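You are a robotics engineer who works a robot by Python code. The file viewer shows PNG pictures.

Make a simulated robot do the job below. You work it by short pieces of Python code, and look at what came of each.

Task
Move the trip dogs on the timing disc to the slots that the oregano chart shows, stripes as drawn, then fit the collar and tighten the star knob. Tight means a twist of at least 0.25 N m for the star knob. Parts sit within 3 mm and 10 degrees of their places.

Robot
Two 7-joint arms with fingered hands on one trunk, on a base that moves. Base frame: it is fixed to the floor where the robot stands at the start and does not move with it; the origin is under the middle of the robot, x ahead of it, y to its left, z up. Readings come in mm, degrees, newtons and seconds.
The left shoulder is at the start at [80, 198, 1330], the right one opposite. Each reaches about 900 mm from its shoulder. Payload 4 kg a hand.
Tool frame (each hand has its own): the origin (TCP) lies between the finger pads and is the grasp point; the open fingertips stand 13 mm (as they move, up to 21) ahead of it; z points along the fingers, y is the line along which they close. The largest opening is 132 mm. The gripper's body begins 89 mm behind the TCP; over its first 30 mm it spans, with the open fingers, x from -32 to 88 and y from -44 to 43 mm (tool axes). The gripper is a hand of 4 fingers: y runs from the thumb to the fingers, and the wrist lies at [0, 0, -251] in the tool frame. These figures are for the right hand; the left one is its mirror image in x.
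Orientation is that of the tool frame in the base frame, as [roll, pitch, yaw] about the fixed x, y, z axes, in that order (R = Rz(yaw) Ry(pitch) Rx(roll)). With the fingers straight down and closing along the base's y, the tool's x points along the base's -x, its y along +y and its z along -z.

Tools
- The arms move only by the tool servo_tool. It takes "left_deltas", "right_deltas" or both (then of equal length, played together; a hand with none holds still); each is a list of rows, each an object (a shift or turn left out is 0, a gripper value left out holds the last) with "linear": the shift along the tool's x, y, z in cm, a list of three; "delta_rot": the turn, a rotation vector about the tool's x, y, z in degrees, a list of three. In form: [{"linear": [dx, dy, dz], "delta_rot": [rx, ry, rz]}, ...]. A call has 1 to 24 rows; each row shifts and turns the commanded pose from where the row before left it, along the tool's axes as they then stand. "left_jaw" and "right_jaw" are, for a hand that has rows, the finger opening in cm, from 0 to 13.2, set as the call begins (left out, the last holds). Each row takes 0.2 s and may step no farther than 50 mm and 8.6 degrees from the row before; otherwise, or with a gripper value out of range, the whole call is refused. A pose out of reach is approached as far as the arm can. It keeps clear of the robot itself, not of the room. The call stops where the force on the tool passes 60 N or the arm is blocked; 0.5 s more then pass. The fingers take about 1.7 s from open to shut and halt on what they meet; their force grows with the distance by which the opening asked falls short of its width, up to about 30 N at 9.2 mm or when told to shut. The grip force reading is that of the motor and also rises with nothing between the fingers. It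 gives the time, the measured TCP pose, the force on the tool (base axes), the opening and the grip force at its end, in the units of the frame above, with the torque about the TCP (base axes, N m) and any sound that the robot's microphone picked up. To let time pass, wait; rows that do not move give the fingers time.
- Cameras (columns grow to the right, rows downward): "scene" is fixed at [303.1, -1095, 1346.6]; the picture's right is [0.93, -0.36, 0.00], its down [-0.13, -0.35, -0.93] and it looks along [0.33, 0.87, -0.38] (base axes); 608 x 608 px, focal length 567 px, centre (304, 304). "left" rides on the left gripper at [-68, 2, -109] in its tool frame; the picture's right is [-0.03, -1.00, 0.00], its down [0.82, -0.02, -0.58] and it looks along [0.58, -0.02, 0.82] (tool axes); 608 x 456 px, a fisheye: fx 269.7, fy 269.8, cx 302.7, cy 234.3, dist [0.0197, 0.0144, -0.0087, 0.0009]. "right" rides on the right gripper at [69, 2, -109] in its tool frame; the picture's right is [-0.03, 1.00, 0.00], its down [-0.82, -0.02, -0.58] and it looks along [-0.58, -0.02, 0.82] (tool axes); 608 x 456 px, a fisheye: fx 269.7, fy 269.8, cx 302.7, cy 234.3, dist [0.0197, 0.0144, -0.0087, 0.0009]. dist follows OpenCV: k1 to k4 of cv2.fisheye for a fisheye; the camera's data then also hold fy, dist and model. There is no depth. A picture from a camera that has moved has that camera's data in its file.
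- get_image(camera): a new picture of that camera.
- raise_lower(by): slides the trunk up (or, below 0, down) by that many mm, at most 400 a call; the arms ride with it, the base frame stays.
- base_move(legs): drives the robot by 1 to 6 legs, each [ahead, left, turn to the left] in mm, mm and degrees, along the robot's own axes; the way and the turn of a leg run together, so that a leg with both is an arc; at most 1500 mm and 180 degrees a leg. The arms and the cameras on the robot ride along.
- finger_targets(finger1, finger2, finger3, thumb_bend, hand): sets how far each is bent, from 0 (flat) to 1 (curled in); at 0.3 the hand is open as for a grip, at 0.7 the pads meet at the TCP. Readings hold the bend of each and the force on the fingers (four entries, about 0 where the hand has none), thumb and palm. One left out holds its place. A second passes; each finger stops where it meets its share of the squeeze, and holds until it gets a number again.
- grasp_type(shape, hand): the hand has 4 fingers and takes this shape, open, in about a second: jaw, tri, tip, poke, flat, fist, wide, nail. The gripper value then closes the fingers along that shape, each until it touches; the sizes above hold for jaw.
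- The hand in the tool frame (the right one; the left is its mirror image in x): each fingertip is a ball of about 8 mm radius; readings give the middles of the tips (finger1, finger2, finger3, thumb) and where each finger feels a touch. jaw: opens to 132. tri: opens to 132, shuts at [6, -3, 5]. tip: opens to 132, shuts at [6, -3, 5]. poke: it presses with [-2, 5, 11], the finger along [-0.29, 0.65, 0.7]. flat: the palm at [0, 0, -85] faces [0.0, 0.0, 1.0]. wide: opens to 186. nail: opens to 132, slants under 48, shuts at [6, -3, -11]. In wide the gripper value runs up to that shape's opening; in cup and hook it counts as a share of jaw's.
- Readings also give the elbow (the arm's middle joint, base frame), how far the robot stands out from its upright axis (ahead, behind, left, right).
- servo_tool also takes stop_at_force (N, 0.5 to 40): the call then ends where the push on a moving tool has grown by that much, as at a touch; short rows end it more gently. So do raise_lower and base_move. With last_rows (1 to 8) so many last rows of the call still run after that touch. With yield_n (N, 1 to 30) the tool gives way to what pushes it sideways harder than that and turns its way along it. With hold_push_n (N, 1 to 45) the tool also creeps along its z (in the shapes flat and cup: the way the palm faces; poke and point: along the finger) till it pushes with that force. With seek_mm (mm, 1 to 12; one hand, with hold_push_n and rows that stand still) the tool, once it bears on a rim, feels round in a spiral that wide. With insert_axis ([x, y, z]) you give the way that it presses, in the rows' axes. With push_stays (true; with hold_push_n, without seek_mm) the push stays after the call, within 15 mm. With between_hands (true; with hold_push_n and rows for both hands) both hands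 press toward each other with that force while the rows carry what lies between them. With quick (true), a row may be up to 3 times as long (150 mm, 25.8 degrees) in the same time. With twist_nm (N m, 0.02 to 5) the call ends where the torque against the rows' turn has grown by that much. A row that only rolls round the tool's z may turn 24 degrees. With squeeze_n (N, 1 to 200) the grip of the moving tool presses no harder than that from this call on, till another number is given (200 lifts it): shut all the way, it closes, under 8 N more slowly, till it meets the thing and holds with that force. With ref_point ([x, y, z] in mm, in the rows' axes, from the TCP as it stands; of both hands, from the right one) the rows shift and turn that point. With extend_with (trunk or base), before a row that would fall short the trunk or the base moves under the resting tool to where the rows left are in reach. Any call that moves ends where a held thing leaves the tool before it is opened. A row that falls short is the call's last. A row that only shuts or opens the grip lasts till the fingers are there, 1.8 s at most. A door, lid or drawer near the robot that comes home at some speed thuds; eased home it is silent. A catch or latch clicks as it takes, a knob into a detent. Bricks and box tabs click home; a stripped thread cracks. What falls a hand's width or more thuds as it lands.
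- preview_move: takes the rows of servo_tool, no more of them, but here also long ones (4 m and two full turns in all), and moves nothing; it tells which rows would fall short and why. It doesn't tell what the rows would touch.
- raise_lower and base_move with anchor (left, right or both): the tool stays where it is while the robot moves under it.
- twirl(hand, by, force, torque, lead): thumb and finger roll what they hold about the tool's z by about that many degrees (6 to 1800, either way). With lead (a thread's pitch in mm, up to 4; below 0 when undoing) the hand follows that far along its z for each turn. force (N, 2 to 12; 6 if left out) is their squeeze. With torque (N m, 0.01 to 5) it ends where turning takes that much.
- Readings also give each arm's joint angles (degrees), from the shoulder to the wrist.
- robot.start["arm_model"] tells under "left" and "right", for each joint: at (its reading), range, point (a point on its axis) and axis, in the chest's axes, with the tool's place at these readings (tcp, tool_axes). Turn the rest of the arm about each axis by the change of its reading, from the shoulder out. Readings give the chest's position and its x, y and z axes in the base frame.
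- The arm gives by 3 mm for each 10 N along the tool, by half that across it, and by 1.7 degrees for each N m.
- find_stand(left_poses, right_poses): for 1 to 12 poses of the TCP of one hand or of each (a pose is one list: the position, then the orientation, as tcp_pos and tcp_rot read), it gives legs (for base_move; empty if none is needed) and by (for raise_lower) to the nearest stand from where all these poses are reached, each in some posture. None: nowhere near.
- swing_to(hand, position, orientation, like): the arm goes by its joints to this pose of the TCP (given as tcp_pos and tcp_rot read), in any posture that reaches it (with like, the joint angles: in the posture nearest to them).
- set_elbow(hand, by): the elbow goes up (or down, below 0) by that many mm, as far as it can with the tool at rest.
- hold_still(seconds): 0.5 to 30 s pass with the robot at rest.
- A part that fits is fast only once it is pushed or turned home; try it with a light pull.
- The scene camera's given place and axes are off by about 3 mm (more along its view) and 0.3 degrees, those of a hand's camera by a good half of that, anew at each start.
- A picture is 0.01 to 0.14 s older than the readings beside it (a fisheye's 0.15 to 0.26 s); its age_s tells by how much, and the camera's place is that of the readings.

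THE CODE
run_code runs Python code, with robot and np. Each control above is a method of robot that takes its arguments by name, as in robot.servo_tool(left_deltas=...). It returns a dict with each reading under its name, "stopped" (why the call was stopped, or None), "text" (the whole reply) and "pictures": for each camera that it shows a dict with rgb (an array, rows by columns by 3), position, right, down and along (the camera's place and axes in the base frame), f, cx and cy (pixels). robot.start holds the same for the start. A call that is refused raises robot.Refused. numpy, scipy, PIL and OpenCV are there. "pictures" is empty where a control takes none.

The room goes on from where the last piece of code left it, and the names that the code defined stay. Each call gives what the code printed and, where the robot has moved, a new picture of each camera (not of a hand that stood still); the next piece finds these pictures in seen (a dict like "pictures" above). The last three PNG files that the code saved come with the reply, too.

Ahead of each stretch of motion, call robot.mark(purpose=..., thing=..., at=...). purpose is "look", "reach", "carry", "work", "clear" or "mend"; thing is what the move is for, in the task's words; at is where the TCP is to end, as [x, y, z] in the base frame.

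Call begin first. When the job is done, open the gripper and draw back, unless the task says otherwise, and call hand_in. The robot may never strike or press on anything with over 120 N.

Request:
begin()

```text
The code runs in /workdir/runs/start0.
t: 0.0
left_tcp_pos: [455.5, -57.8, 986.2]
left_tcp_rot: [179.9, -0.1, -179.9]
left_force: [1.5, -0.2, 0.3]
left_ft_torque: [0.03, 0.01, -0.02]
left_width: 131.9
left_grasp_force: 0.0
left_shape: jaw
left_bend: [0.3, 0.3, 0.3, 0.3]
left_finger forces: [0.0, 0.0, 0.0, 0.0, 0.1, 0.1]
left_fingertips: [[-17.6, 74.5, 5.6], [17.7, 74.5, 4.5], [17.6, -74.5, 4.8], [-18.2, -74.5, 5.2]]
left_joint angles: [-34.3, -0.8, 67.2, 51.6, 106.3, 163.3, -129.4]
left_elbow: [216.7, 105.5, 1127.4]
right_tcp_pos: [364.8, -383.7, 986.0]
right_tcp_rot: [179.9, -0.1, 180.0]
right_force: [-0.2, 0.1, 0.7]
right_ft_torque: [0.01, 0.03, -0.02]
right_width: 132.0
right_grasp_force: 0.1
right_shape: jaw
right_bend: [0.3, 0.3, 0.3, 0.3]
right_finger forces: [0.2, 0.0, 0.0, 0.1, 0.0, 0.0]
right_fingertips: [[18.5, 73.4, 4.7], [-18.1, 74.0, 4.9], [-18.1, -74.3, 5.4], [17.9, -74.3, 4.9]]
right_joint angles: [33.3, -38.2, 91.7, 64.6, 105.8, 163.9, -17.5]
right_elbow: [121.0, -225.1, 1127.0]
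trunk travel left (down, up): [-739.0, 101.0]
robot x, y, heading: [0.2, -2.9, 0.0]
stands out: [550.0, 275.0, 291.0, 467.0]
chest position: [1.5, -1.0, 1330.1]
chest axes: [[1.0, 0.0, -0.0016], [0.0, 1.0, 0.001], [0.0016, -0.001, 1.0]]
at 0 s; pictures: scene, right, left
```

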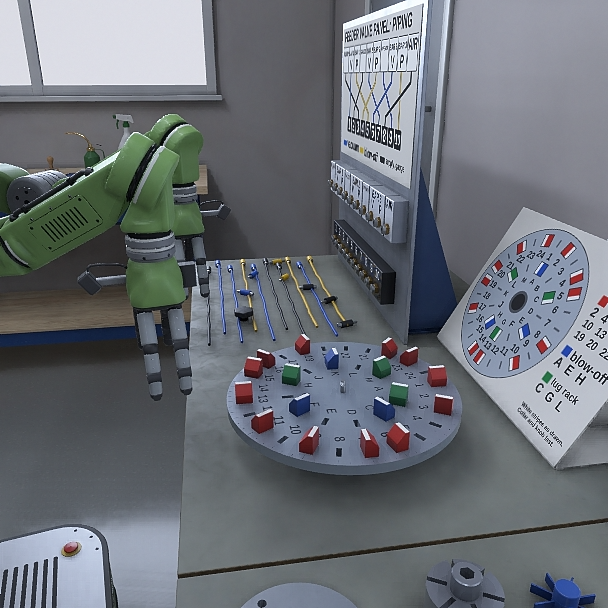

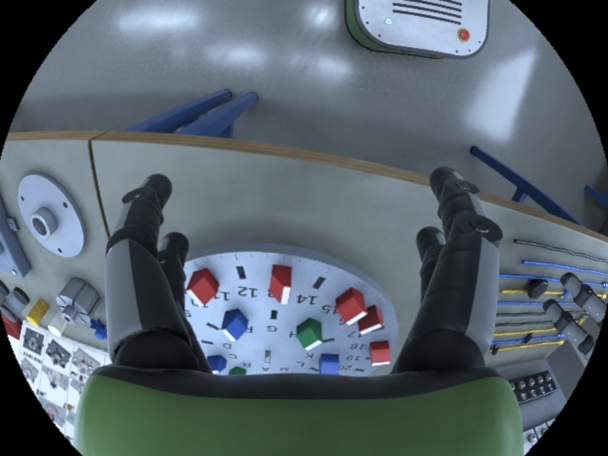

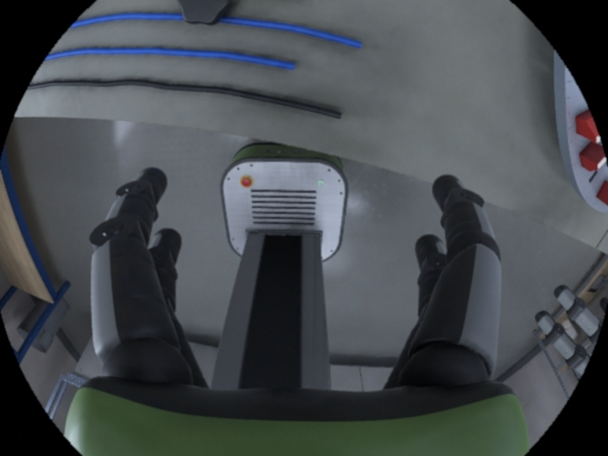

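```python
from PIL import Image
import cv2, json
S=robot.start
print(S.keys())
for k,v in S['pictures'].items():
    print(k,{a:b for a,b in v.items() if a!='rgb'})
def crop(img,box,scale,name):
    x0,y0,x1,y1=box
    c=cv2.resize(img[y0:y1,x0:x1],None,fx=scale,fy=scale,interpolation=cv2.INTER_CUBIC)
    Image.fromarray(c).save(name)
sc=S['pictures']['scene']['rgb']
crop(sc,(430,195,608,480),5,'chart.png')
crop(sc,(215,320,475,490),5,'disc.png')
crop(sc,(0,0,608,608),2,'scene.png')
print(S['arm_model'])
```

```text
dict_keys(['stopped', 'text', 't', 'left_tcp_pos', 'left_tcp_rot', 'left_force', 'left_ft_torque', 'left_width', 'left_grasp_force', 'left_shape', 'left_bend', 'left_finger forces', 'left_fingertips', 'left_joint angles', 'left_elbow', 'right_tcp_pos', 'right_tcp_rot', 'right_force', 'right_ft_torque', 'right_width', 'right_grasp_force', 'right_shape', 'right_bend', 'right_finger forces', 'right_fingertips', 'right_joint angles', 'right_elbow', 'trunk travel left (down, up)', 'robot x, y, heading', 'stands out', 'chest position', 'chest axes', 'pictures', 'arm_model'])
scene {'position': array([  303.1, -1095. ,  1346.6]), 'right': array([ 0.9337, -0.3581,  0.    ]), 'down': array([-0.1343, -0.3501, -0.927 ]), 'along': array([ 0.332 ,  0.8655, -0.375 ]), 'f': 567.1, 'cx': 304.0, 'cy': 304.0, 'age_s': 0.109}
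right {'position': array([ 297.4, -383.2, 1096.2]), 'right': array([2.430e-02, 9.997e-01, 4.000e-04]), 'down': array([ 0.8165, -0.02  ,  0.577 ]), 'along': array([ 0.5769, -0.0137, -0.8167]), 'f': 269.7, 'cx': 302.7, 'cy': 234.3, 'fy': 269.8, 'dist': array([ 0.0197,  0.0144, -0.0087,  0.0009]), 'model': 'fisheye', 'age_s': 0.192}
left {'position': array([ 524.1,  -57.4, 1094.9]), 'right': array([ 0.0247, -0.9997, -0.0017]), 'down': array([-0.8152, -0.0211,  0.5787]), 'along': array([-0.5786, -0.0128, -0.8155]), 'f': 269.7, 'cx': 302.7, 'cy': 234.3, 'fy': 269.8, 'dist': array([ 0.0197,  0.0144, -0.0087,  0.0009]), 'model': 'fisheye', 'age_s': 0.188}
{'left': {'at': [-34.27, -0.82, 67.17, 51.6, 106.3, 163.33, -129.41], 'range': [[-107.0, 107.0], [-66.0, 124.0], [-26.0, 95.0], [2.0, 147.0], [-164.0, 164.0], [-164.0, 164.0], [-172.0, 172.0]], 'point': [[77.6, 199.0, 100.1], [77.8, 198.9, 0.1], [76.1, 200.1, -167.9], [215.2, 105.3, -201.9], [300.4, 47.2, -187.8], [451.7, -55.9, -90.2], [451.9, -56.0, -160.2]], 'axis': [[-0.0016, 0.001, 1.0], [-0.5632, -0.8264, -0.0001], [-0.5632, -0.8264, -0.0001], [-0.5632, -0.8264, -0.0001], [-0.7292, 0.497, -0.4704], [-0.5509, 0.6695, 0.4982], [-0.0023, 0.0011, 1.0]], 'slides': [False, False, False, False, False, False, False], 'tcp': [452.3, -56.2, -341.5], 'tool_axes': [[-1.0, -0.0001, -0.0023], [-0.0001, 1.0, -0.0011], [0.0023, -0.0011, -1.0]]}, 'right': {'at': [33.29, -38.21, 91.69, 64.61, 105.84, 163.87, -17.46], 'range': [[-107.0, 107.0], [-66.0, 124.0], [-26.0, 95.0], [2.0, 147.0], [-164.0, 164.0], [-164.0, 164.0], [-172.0, 172.0]], 'point': [[77.6, -196.0, 100.5], [77.8, -196.1, 0.5], [-8.8, -139.3, -131.7], [122.0, -225.2, -202.4], [208.2, -281.7, -188.0], [361.1, -382.1, -90.0], [361.2, -382.2, -160.0]], 'axis': [[0.0016, -0.001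, -1.0], [-0.5488, -0.8359, 0.0], [-0.5488, -0.8359, 0.0], [-0.5488, -0.8359, 0.0], [0.7367, -0.4837, 0.4725], [0.8272, -0.2604, -0.4979], [0.0024, -0.0012, -1.0]], 'slides': [False, False, False, False, False, False, False], 'tcp': [361.7, -382.4, -341.3], 'tool_axes': [[-1.0, 0.0, -0.0024], [0.0, 1.0, -0.0012], [0.0024, -0.0012, -1.0]]}}
at 0 s; pictures: chart.png, disc.png, scene.png
```

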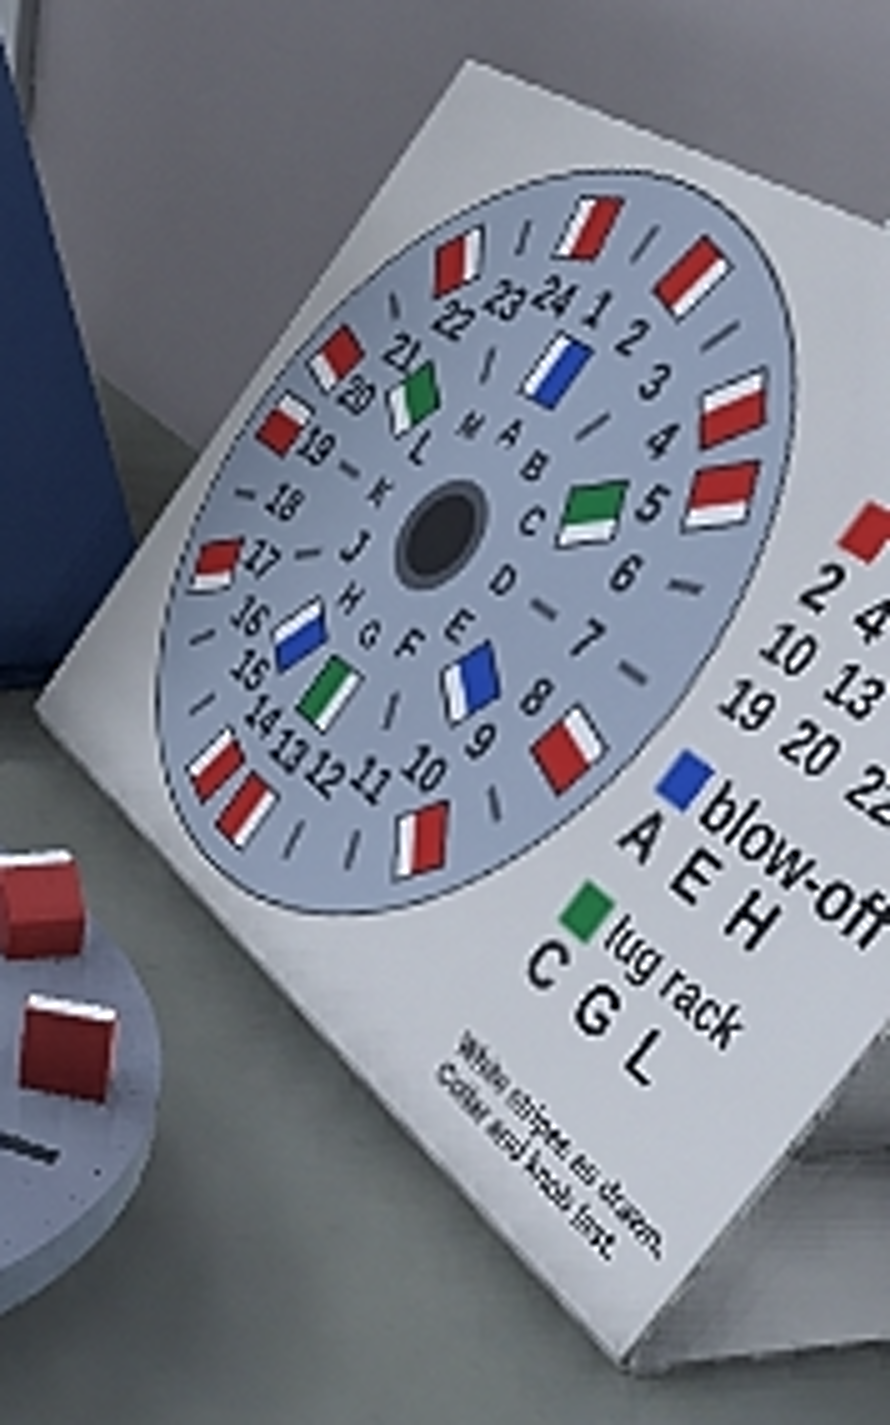

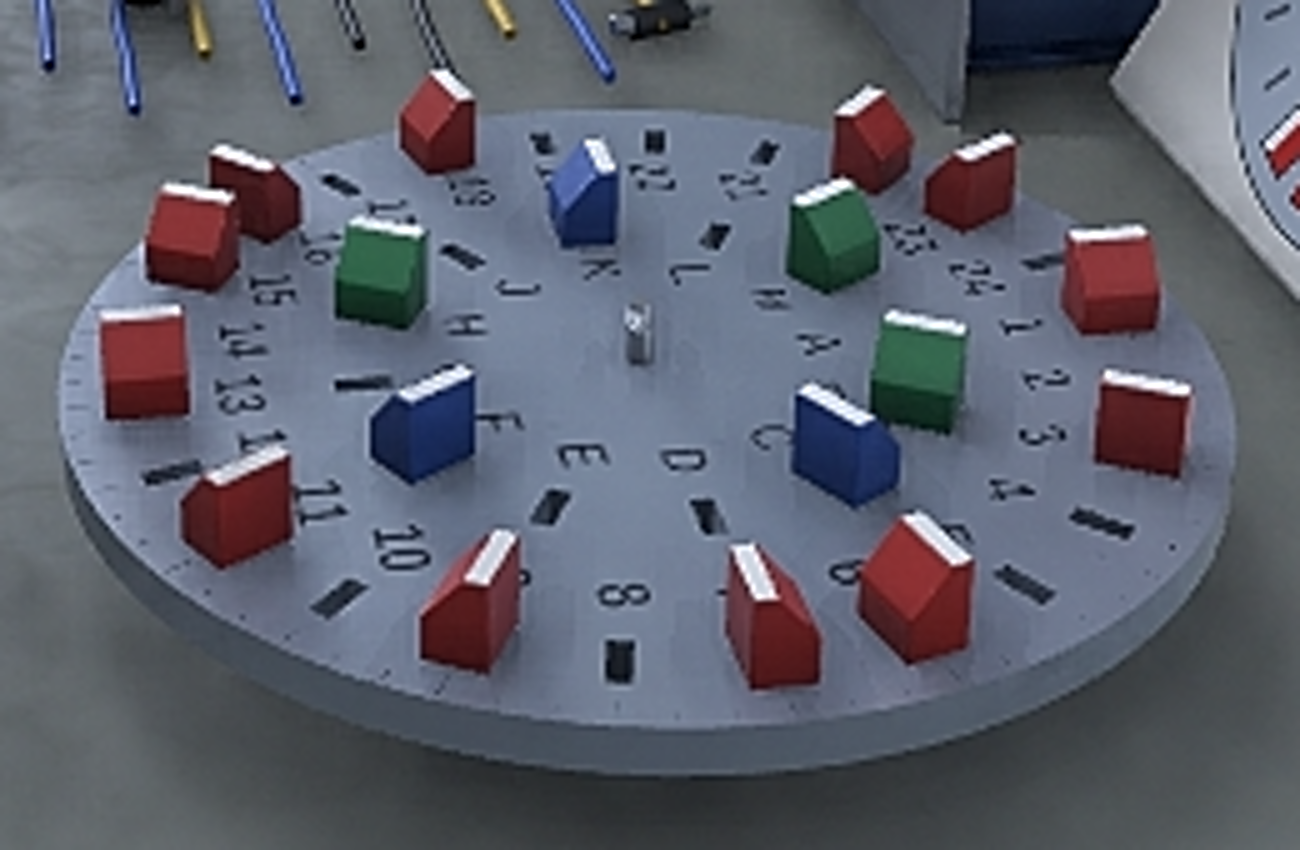

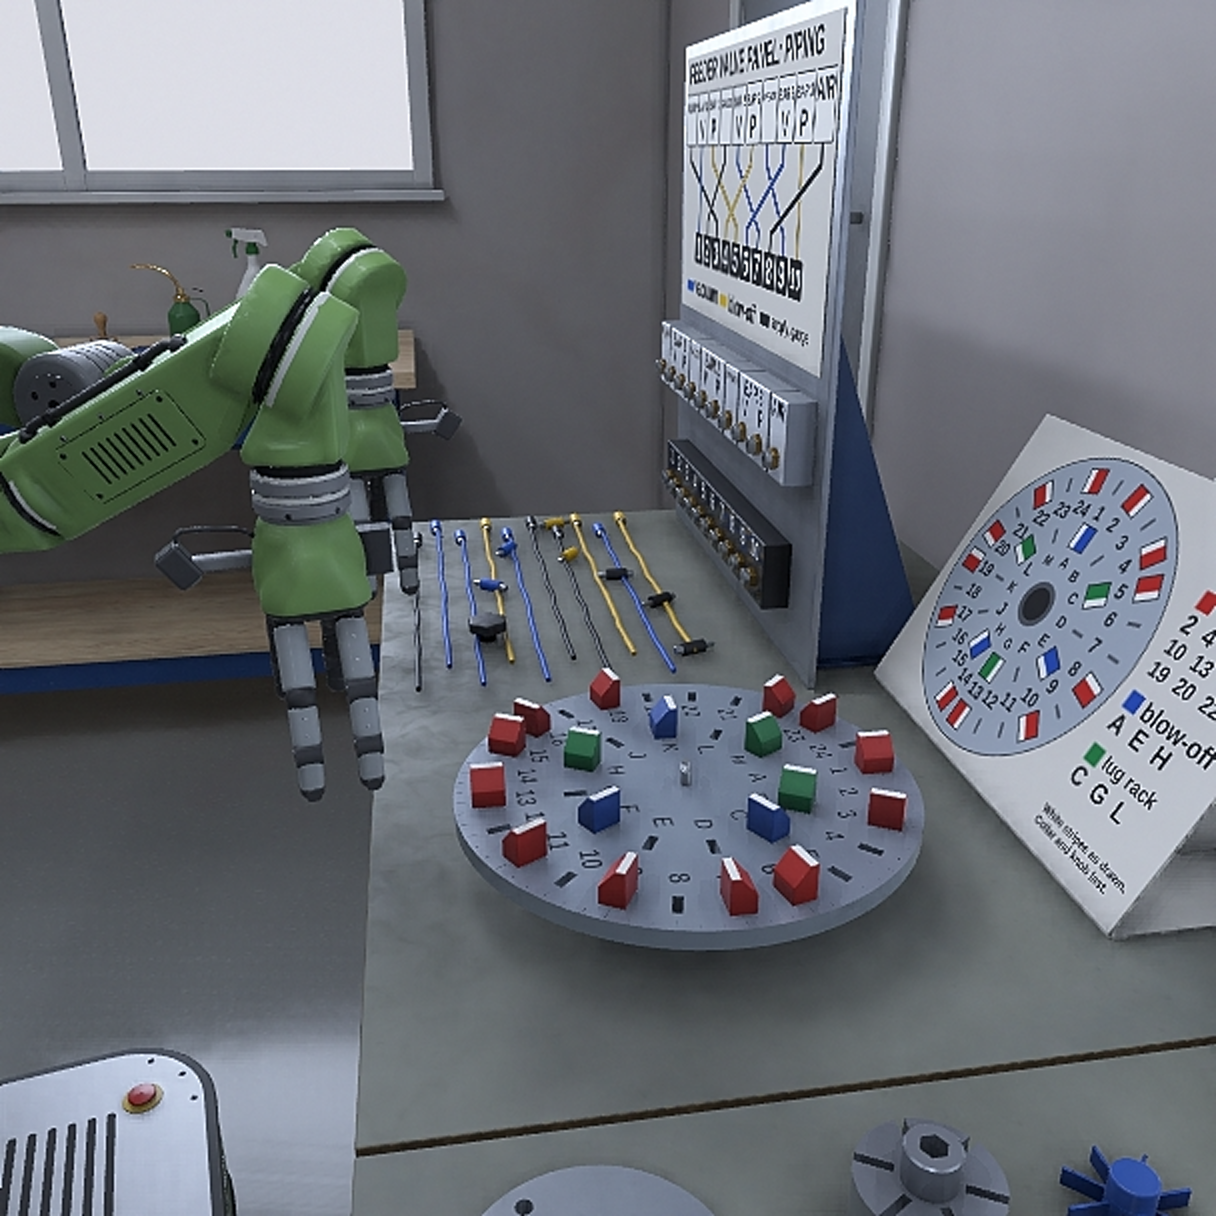

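```python
r=S['pictures']['right']['rgb']; l=S['pictures']['left']['rgb']
crop(r,(0,0,608,456),2.3,'r.png')
crop(r,(0,150,200,456),4.5,'r2.png')
crop(l,(0,0,608,456),2.3,'l.png')
```

```text
at 0 s; pictures: r.png, r2.png, l.png
```

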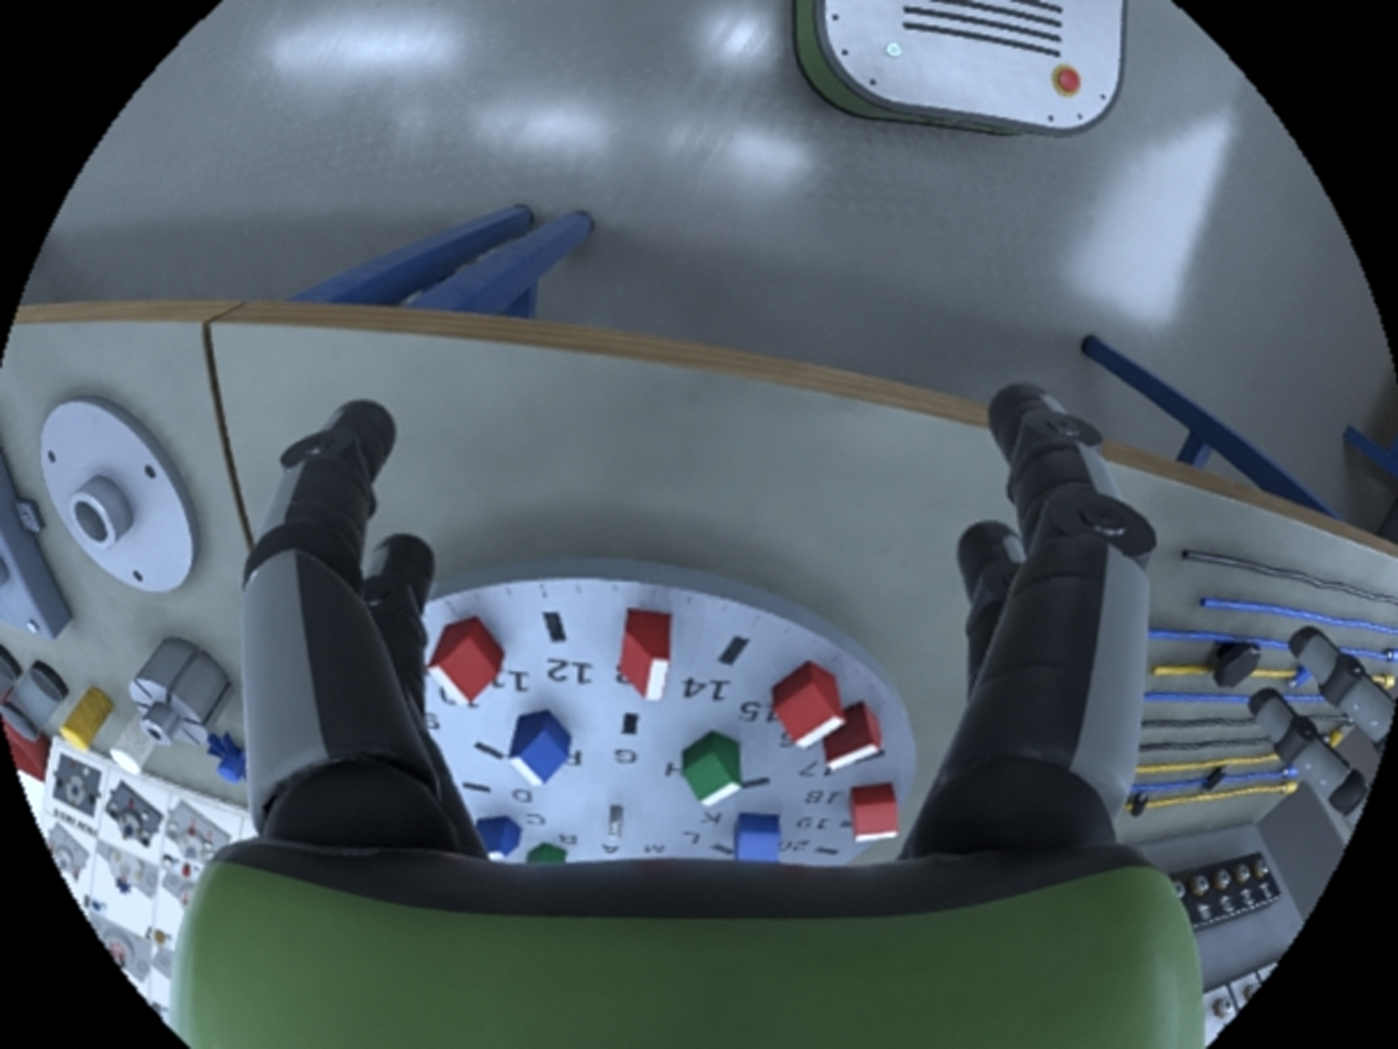

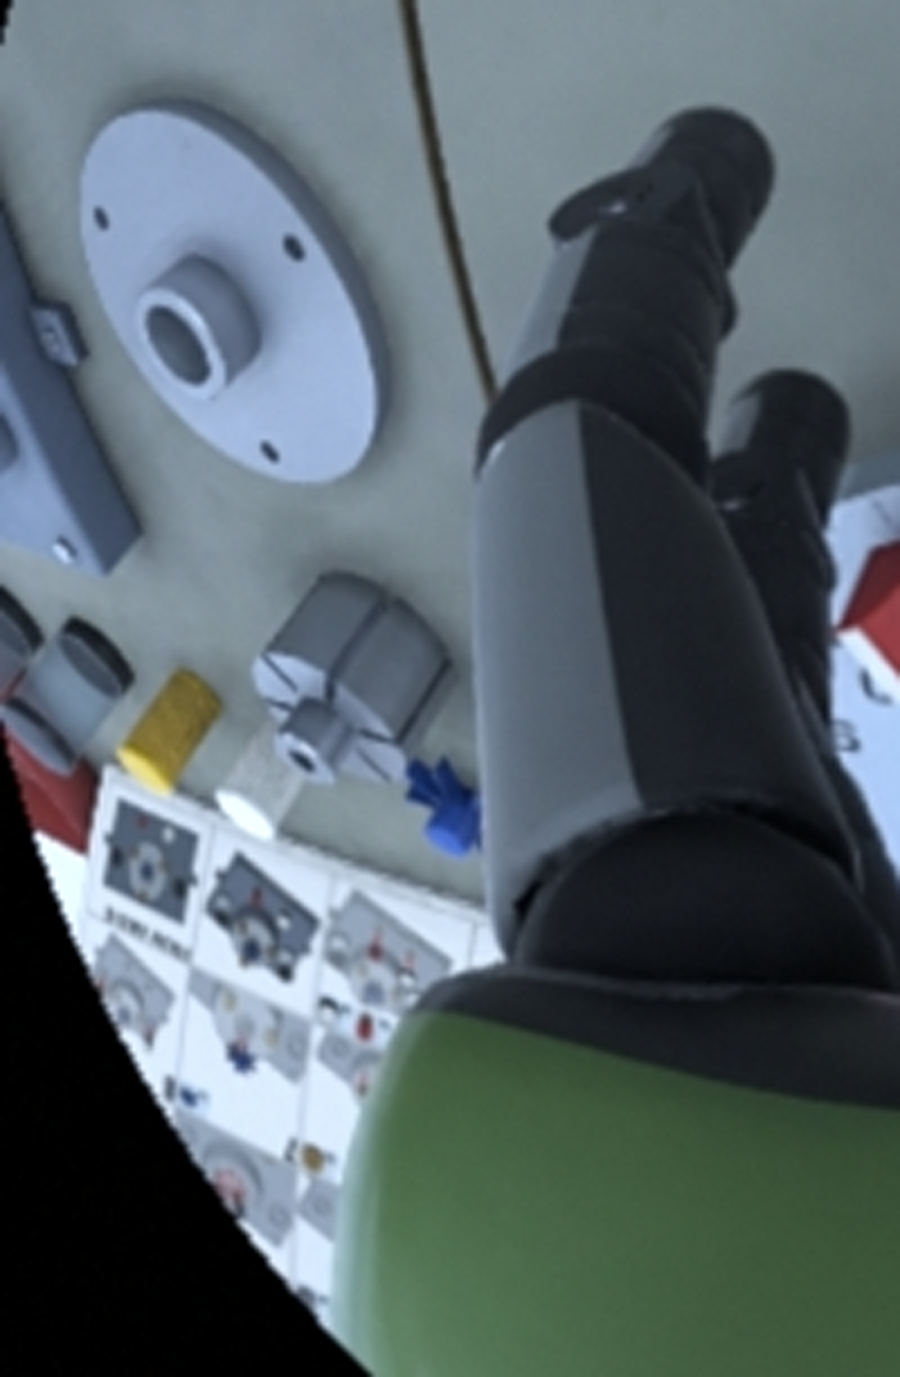

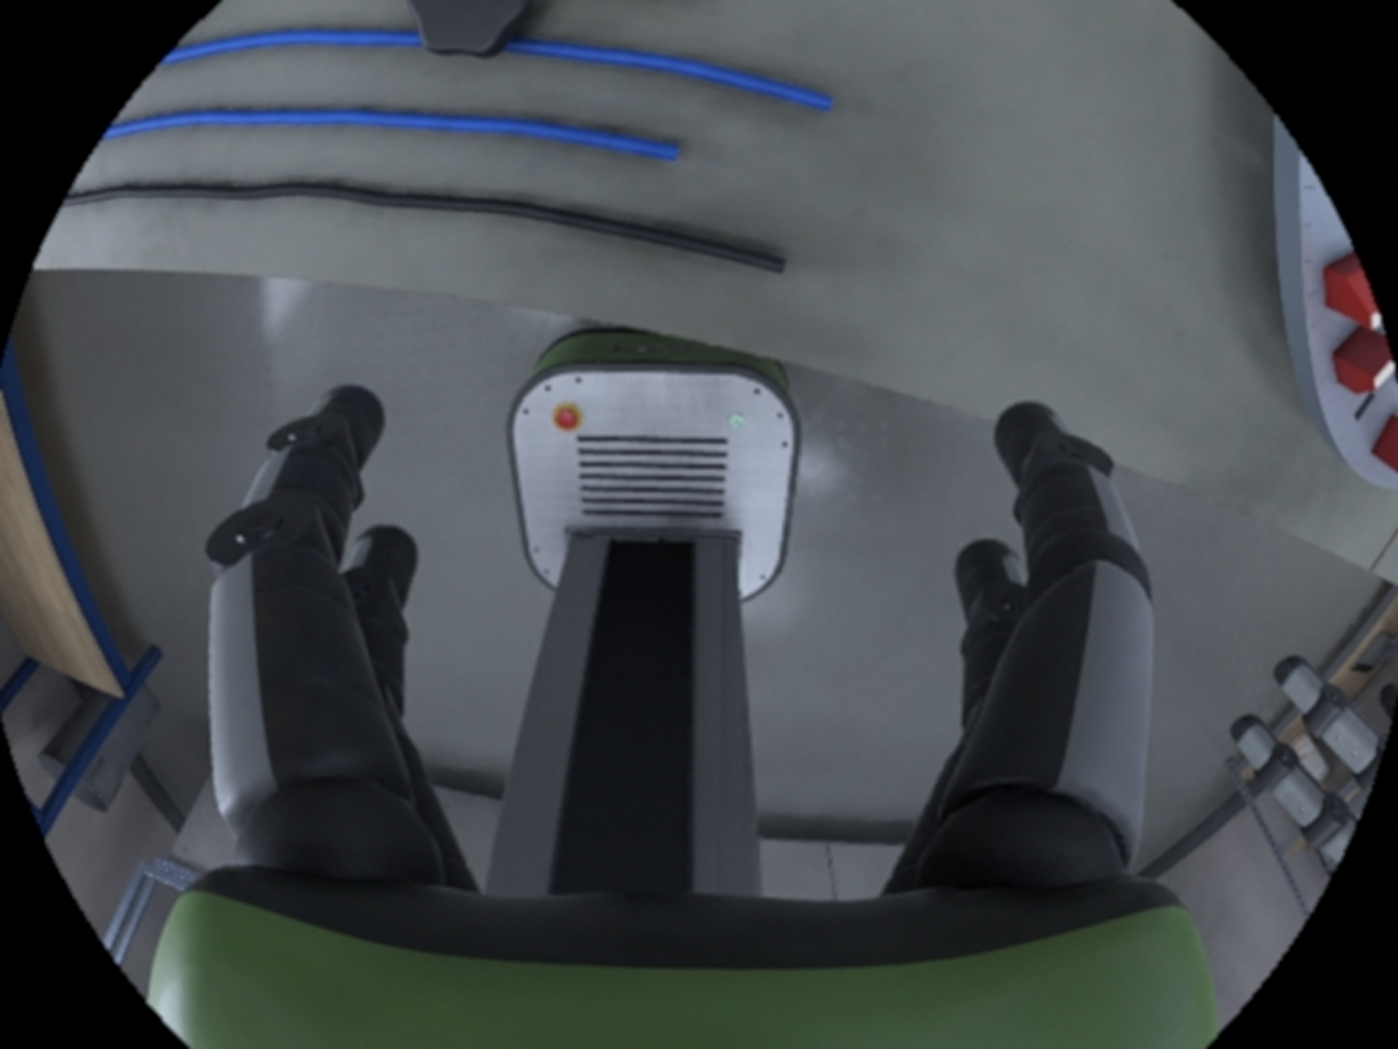

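```python
crop(sc,(185,245,365,350),7,'a.png')
crop(sc,(220,540,608,608),3.5,'b.png')
crop(r,(480,200,608,420),6,'c.png')
from scipy.spatial.transform import Rotation as Rot
def ray(cam,u,v):
    if cam.get('model')=='fisheye':
        K=np.array([[cam['f'],0,cam['cx']],[0,cam['fy'],cam['cy']],[0,0,1]])
        x=(u-cam['cx'])/cam['f']; y=(v-cam['cy'])/cam['fy']
        td=np.hypot(x,y); k=cam['dist']; t=td
        for _ in range(20):
            t2=t*t
            f=t*(1+k[0]*t2+k[1]*t2**2+k[2]*t2**3+k[3]*t2**4)-td
            df=1+3*k[0]*t2+5*k[1]*t2**2+7*k[2]*t2**3+9*k[3]*t2**4
            t-=f/df
        s=np.sin(t)/max(td,1e-9)
        d=np.array([x*s,y*s,np.cos(t)])
    else:
        d=np.array([(u-cam['cx'])/cam['f'],(v-cam['cy'])/cam['f'],1.0])
    w=d[0]*np.array(cam['right'])+d[1]*np.array(cam['down'])+d[2]*np.array(cam['along'])
    return np.array(cam['position'],float), w/np.linalg.norm(w)
def proj(cam,P):
    P=np.asarray(P,float)
    q=P-np.array(cam['position'])
    X=q@np.array(cam['right']);Y=q@np.array(cam['down']);Z=q@np.array(cam['along'])
    if cam.get('model')=='fisheye':
        rr=np.hypot(X,Y); t=np.arctan2(rr,Z); k=cam['dist']; t2=t*t
        td=t*(1+k[0]*t2+k[1]*t2**2+k[2]*t2**3+k[3]*t2**4)
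        s=td/np.maximum(rr,1e-9)
        return np.stack([cam['cx']+cam['f']*X*s,cam['cy']+cam['fy']*Y*s],-1)
    return np.stack([cam['cx']+cam['f']*X/Z,cam['cy']+cam['f']*Y/Z],-1)
def onz(cam,u,v,z):
    o,d=ray(cam,u,v); return o+d*(z-o[2])/d[2]
def tri(obs):
    A=np.zeros((3,3));b=np.zeros(3);rs=[]
    for cam,u,v in obs:
        o,d=ray(cam,u,v); M=np.eye(3)-np.outer(d,d); A+=M;b+=M@o; rs.append((o,d))
    p=np.linalg.solve(A,b)
    return p,[float(np.linalg.norm(np.cross(p-o,d))) for o,d in rs]
C0=S['pictures']
np.set_printoptions(precision=1,suppress=True,linewidth=160)
def dz(x,y): return (215+(x+.5)/5-.5,320+(y+.5)/5-.5)
def rz(x,y): return ((x+.5)/2.3-.5,(y+.5)/2.3-.5)
print('slot12',tri([(C0['scene'],*dz(172,472)),(C0['right'],*rz(554,627))]))
print('slotG',tri([(C0['scene'],*dz(362,383)),(C0['right'],*rz(629,723))]))
print('slotE',tri([(C0['scene'],*dz(551,507)),(C0['right'],*rz(489,750))]))
print('slotJ',tri([(C0['scene'],*dz(463,257)),(C0['right'],*rz(755,782))]))
print('stud top',tri([(C0['scene'],*dz(638,308)),(C0['right'],*rz(616,835))]))
print('table corner',tri([(C0['scene'],178,576),(C0['right'],*rz(207,322))]))
```

```text
slot12 (array([ 470.4, -446.1,  913.3]), [0.9272668370057822, 0.9272668370056104])
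slotG (array([ 534.6, -421. ,  913.1]), [1.1778840995895299, 1.1778840995894198])
slotE (array([ 561.2, -498.9,  912.9]), [1.086691092725465, 1.0866910927255056])
slotJ (array([ 590.7, -358.4,  911.6]), [0.8803193606730558, 0.8803193606732154])
stud top (array([ 615.7, -436. ,  930.2]), [0.2178747590015882, 0.2178747590012894])
table corner (array([ 338.7, -622.1,  847.7]), [0.9547380535468718, 0.9547380535468634])
at 0 s; pictures: a.png, b.png, c.png
```

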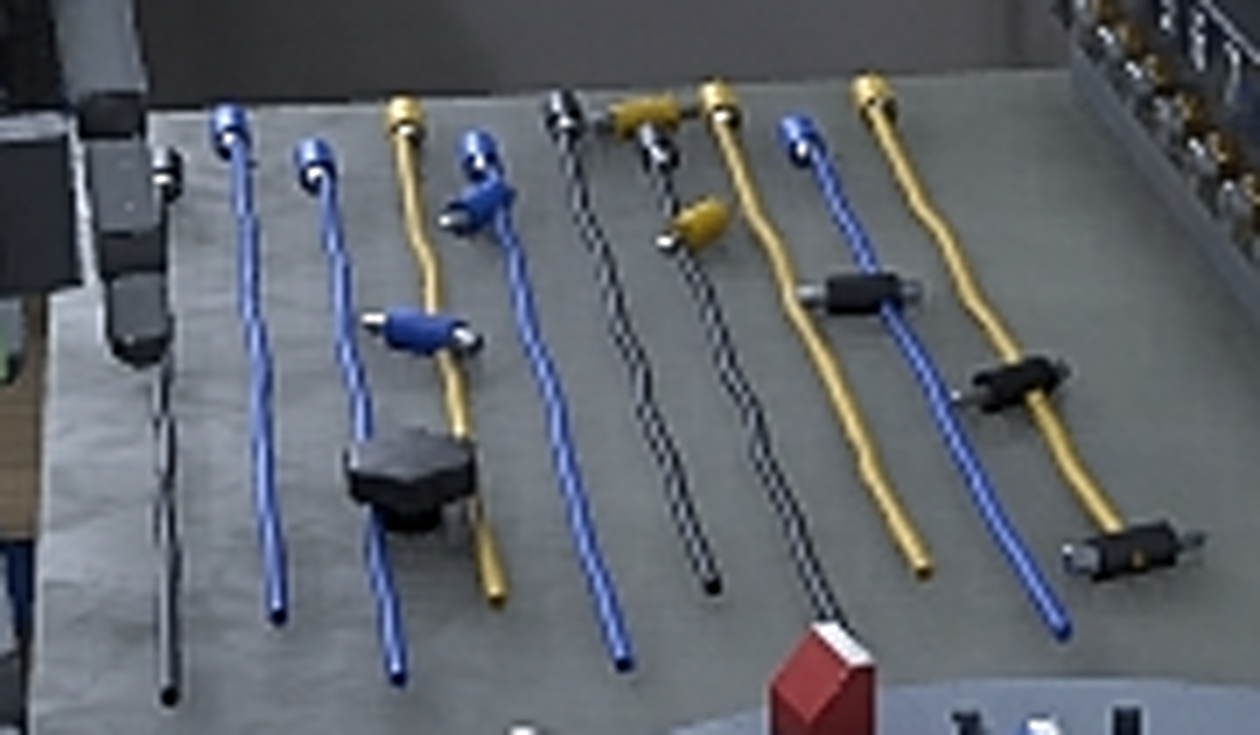

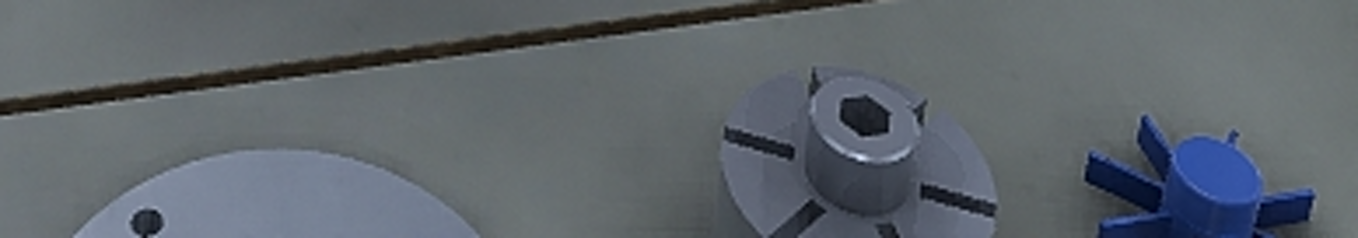

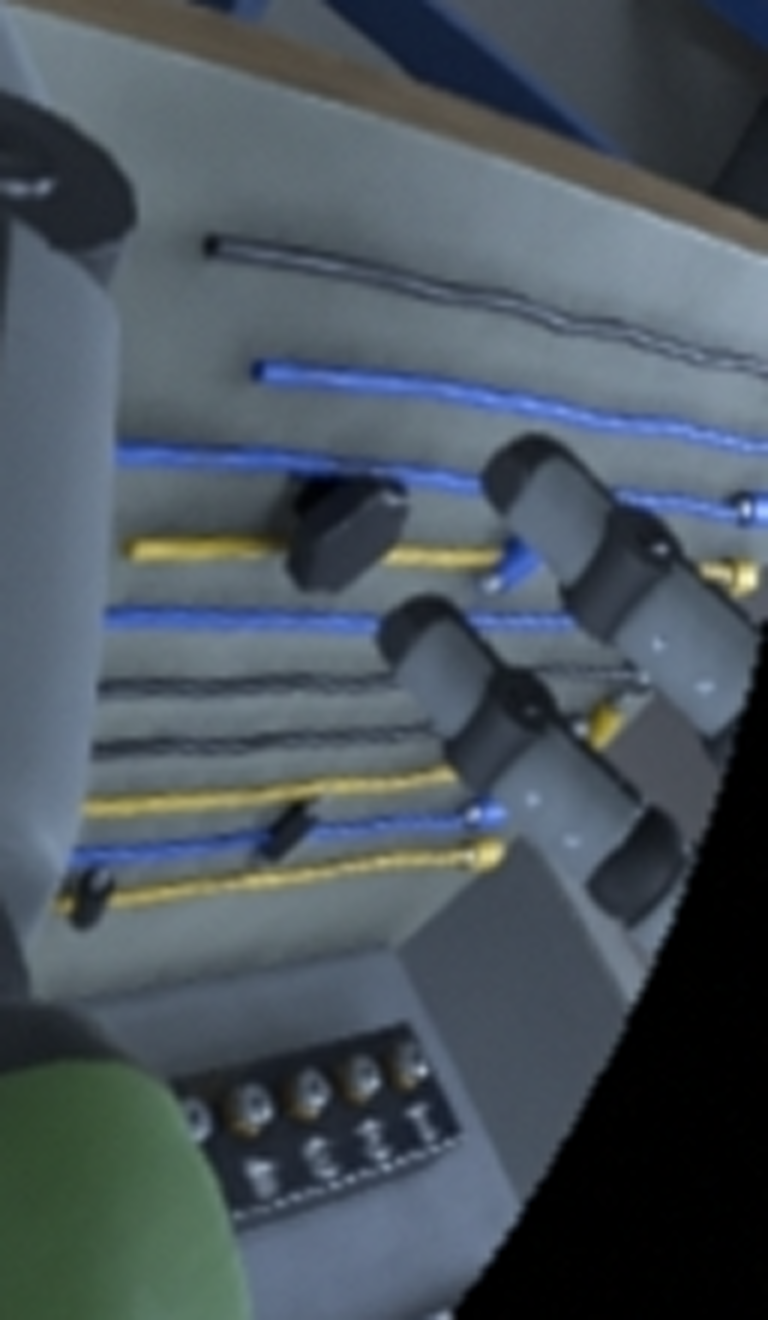

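```python
from scipy.optimize import least_squares
LET='ABCDEFGHJKLM'
def slot_ang(name,th0,thA):
    if isinstance(name,str): return thA-np.radians(30)*LET.index(name)
    return th0-np.radians(15)*(name-1)
obs_s={8:(620,660),10:(338,597),12:(172,472),17:(340,185),19:(541,143),20:(655,141),21:(765,152),4:(1102,522),5:(1025,583),'D':(707,516),'E':(551,507),'G':(362,383),'J':(463,257),'L':(715,236)}
obs_r={12:(554,627),14:(735,650),'G':(629,723),'E':(489,750),'J':(755,782),19:(826,851)}
def slotpos(p,n):
    a=slot_ang(n,p[3],p[4]); R=p[6] if isinstance(n,str) else p[5]
    return np.array([p[0]+R*np.cos(a),p[1]+R*np.sin(a),p[2]])
def res(p):
    o=[]
    for n,uv in obs_s.items(): o+=list(proj(C0['scene'],slotpos(p,n))-np.array(dz(*uv)))
    for n,uv in obs_r.items(): o+=list(proj(C0['right'],slotpos(p,n))-np.array(rz(*uv)))
    return np.array(o)
f=least_squares(res,[615,-436,913,-0.2,-0.2,145,82]); P=f.x
print(P[:3],np.degrees(P[3:5]),P[5:],f.fun)
for nm,uv in dict(chartBL=(437,336),chartBR=(555,468),tabcorner=(178,576),tabedge=(191,330),tabfar=(192,262),panel=(407,343),seamfar=(607,521)).items():
    print(nm,onz(C0['scene'],*uv,850))
def az(x,y): return (185+(x+.5)/7-.5,245+(y+.5)/7-.5)
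def cz(x,y): return (480+(x+.5)/6-.5,200+(y+.5)/6-.5)
print('knob top',tri([(C0['scene'],*az(411,455)),(C0['right'],*cz(352,540))]))
# top-down rectification of scene
def ortho(cam,z,x0,x1,y0,y1,s):
    xs=np.arange(x1,x0,-1/s); ys=np.arange(y1,y0,-1/s)
    X,Y=np.meshgrid(xs,ys,indexing='ij')
    uv=proj(cam,np.stack([X,Y,np.full_like(X,z)],-1)).astype(np.float32)
    return cv2.remap(cam['rgb'],uv[...,0],uv[...,1],cv2.INTER_CUBIC)
Image.fromarray(ortho(C0['scene'],P[2],430,800,-620,-250,3)).save('a.png')
Image.fromarray(ortho(C0['scene'],850,300,1100,-800,400,1)).save('b.png')
# chart rectification from dog marks
def chz(x,y): return (430+(x+.5)/5-.5,195+(y+.5)/5-.5)
ch={23:(523,237),1:(646,243),3:(721,335),6:(684,586),7:(633,672),9:(494,803),11:(352,850),12:(294,840),15:(202,703),16:(202,637),18:(245,493),21:(394,305)}
src=np.array([chz(*v) for v in ch.values()],np.float32)
dst=np.array([[500+400*np.sin(np.radians(15*(k-1))),500-400*np.cos(np.radians(15*(k-1)))] for k in ch],np.float32)
H,_=cv2.findHomography(src,dst)
Image.fromarray(cv2.warpPerspective(sc,H,(1400,1100),flags=cv2.INTER_CUBIC)).save('c.png')
```

```text
[ 615.1 -439.6  914.6] [-12.3 -12.2] [144.2  82.8] [-1.6  0.5 -0.7  0.   0.1 -0.2  1.2 -0.   1.7  0.3  1.   0.5  1.   0.6 -1.   1.2 -1.4  1.2 -0.1  0.9 -1.   0.7 -0.4  0.2 -0.2 -0.4  0.7 -0.  -0.2  2.4 -1.8
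  3.5 -0.9  1.9 -2.1  1.1 -1.5  2.3  9.5 -9.5]
chartBL [ 934.6 -209.7  850. ]
chartBR [ 848.6 -627.2  850. ]
tabcorner [ 339.5 -624.1  850. ]
tabedge [469.4   0.3 850. ]
tabfar [558.5 464.7 850. ]
panel [ 860.4 -216.3  850. ]
seamfar [ 833.6 -727.4  850. ]
knob top (array([589.1,  22.8, 867.7]), [1.9623321298410372, 1.9623321298411311])
at 0 s; pictures: a.png, b.png, c.png
```

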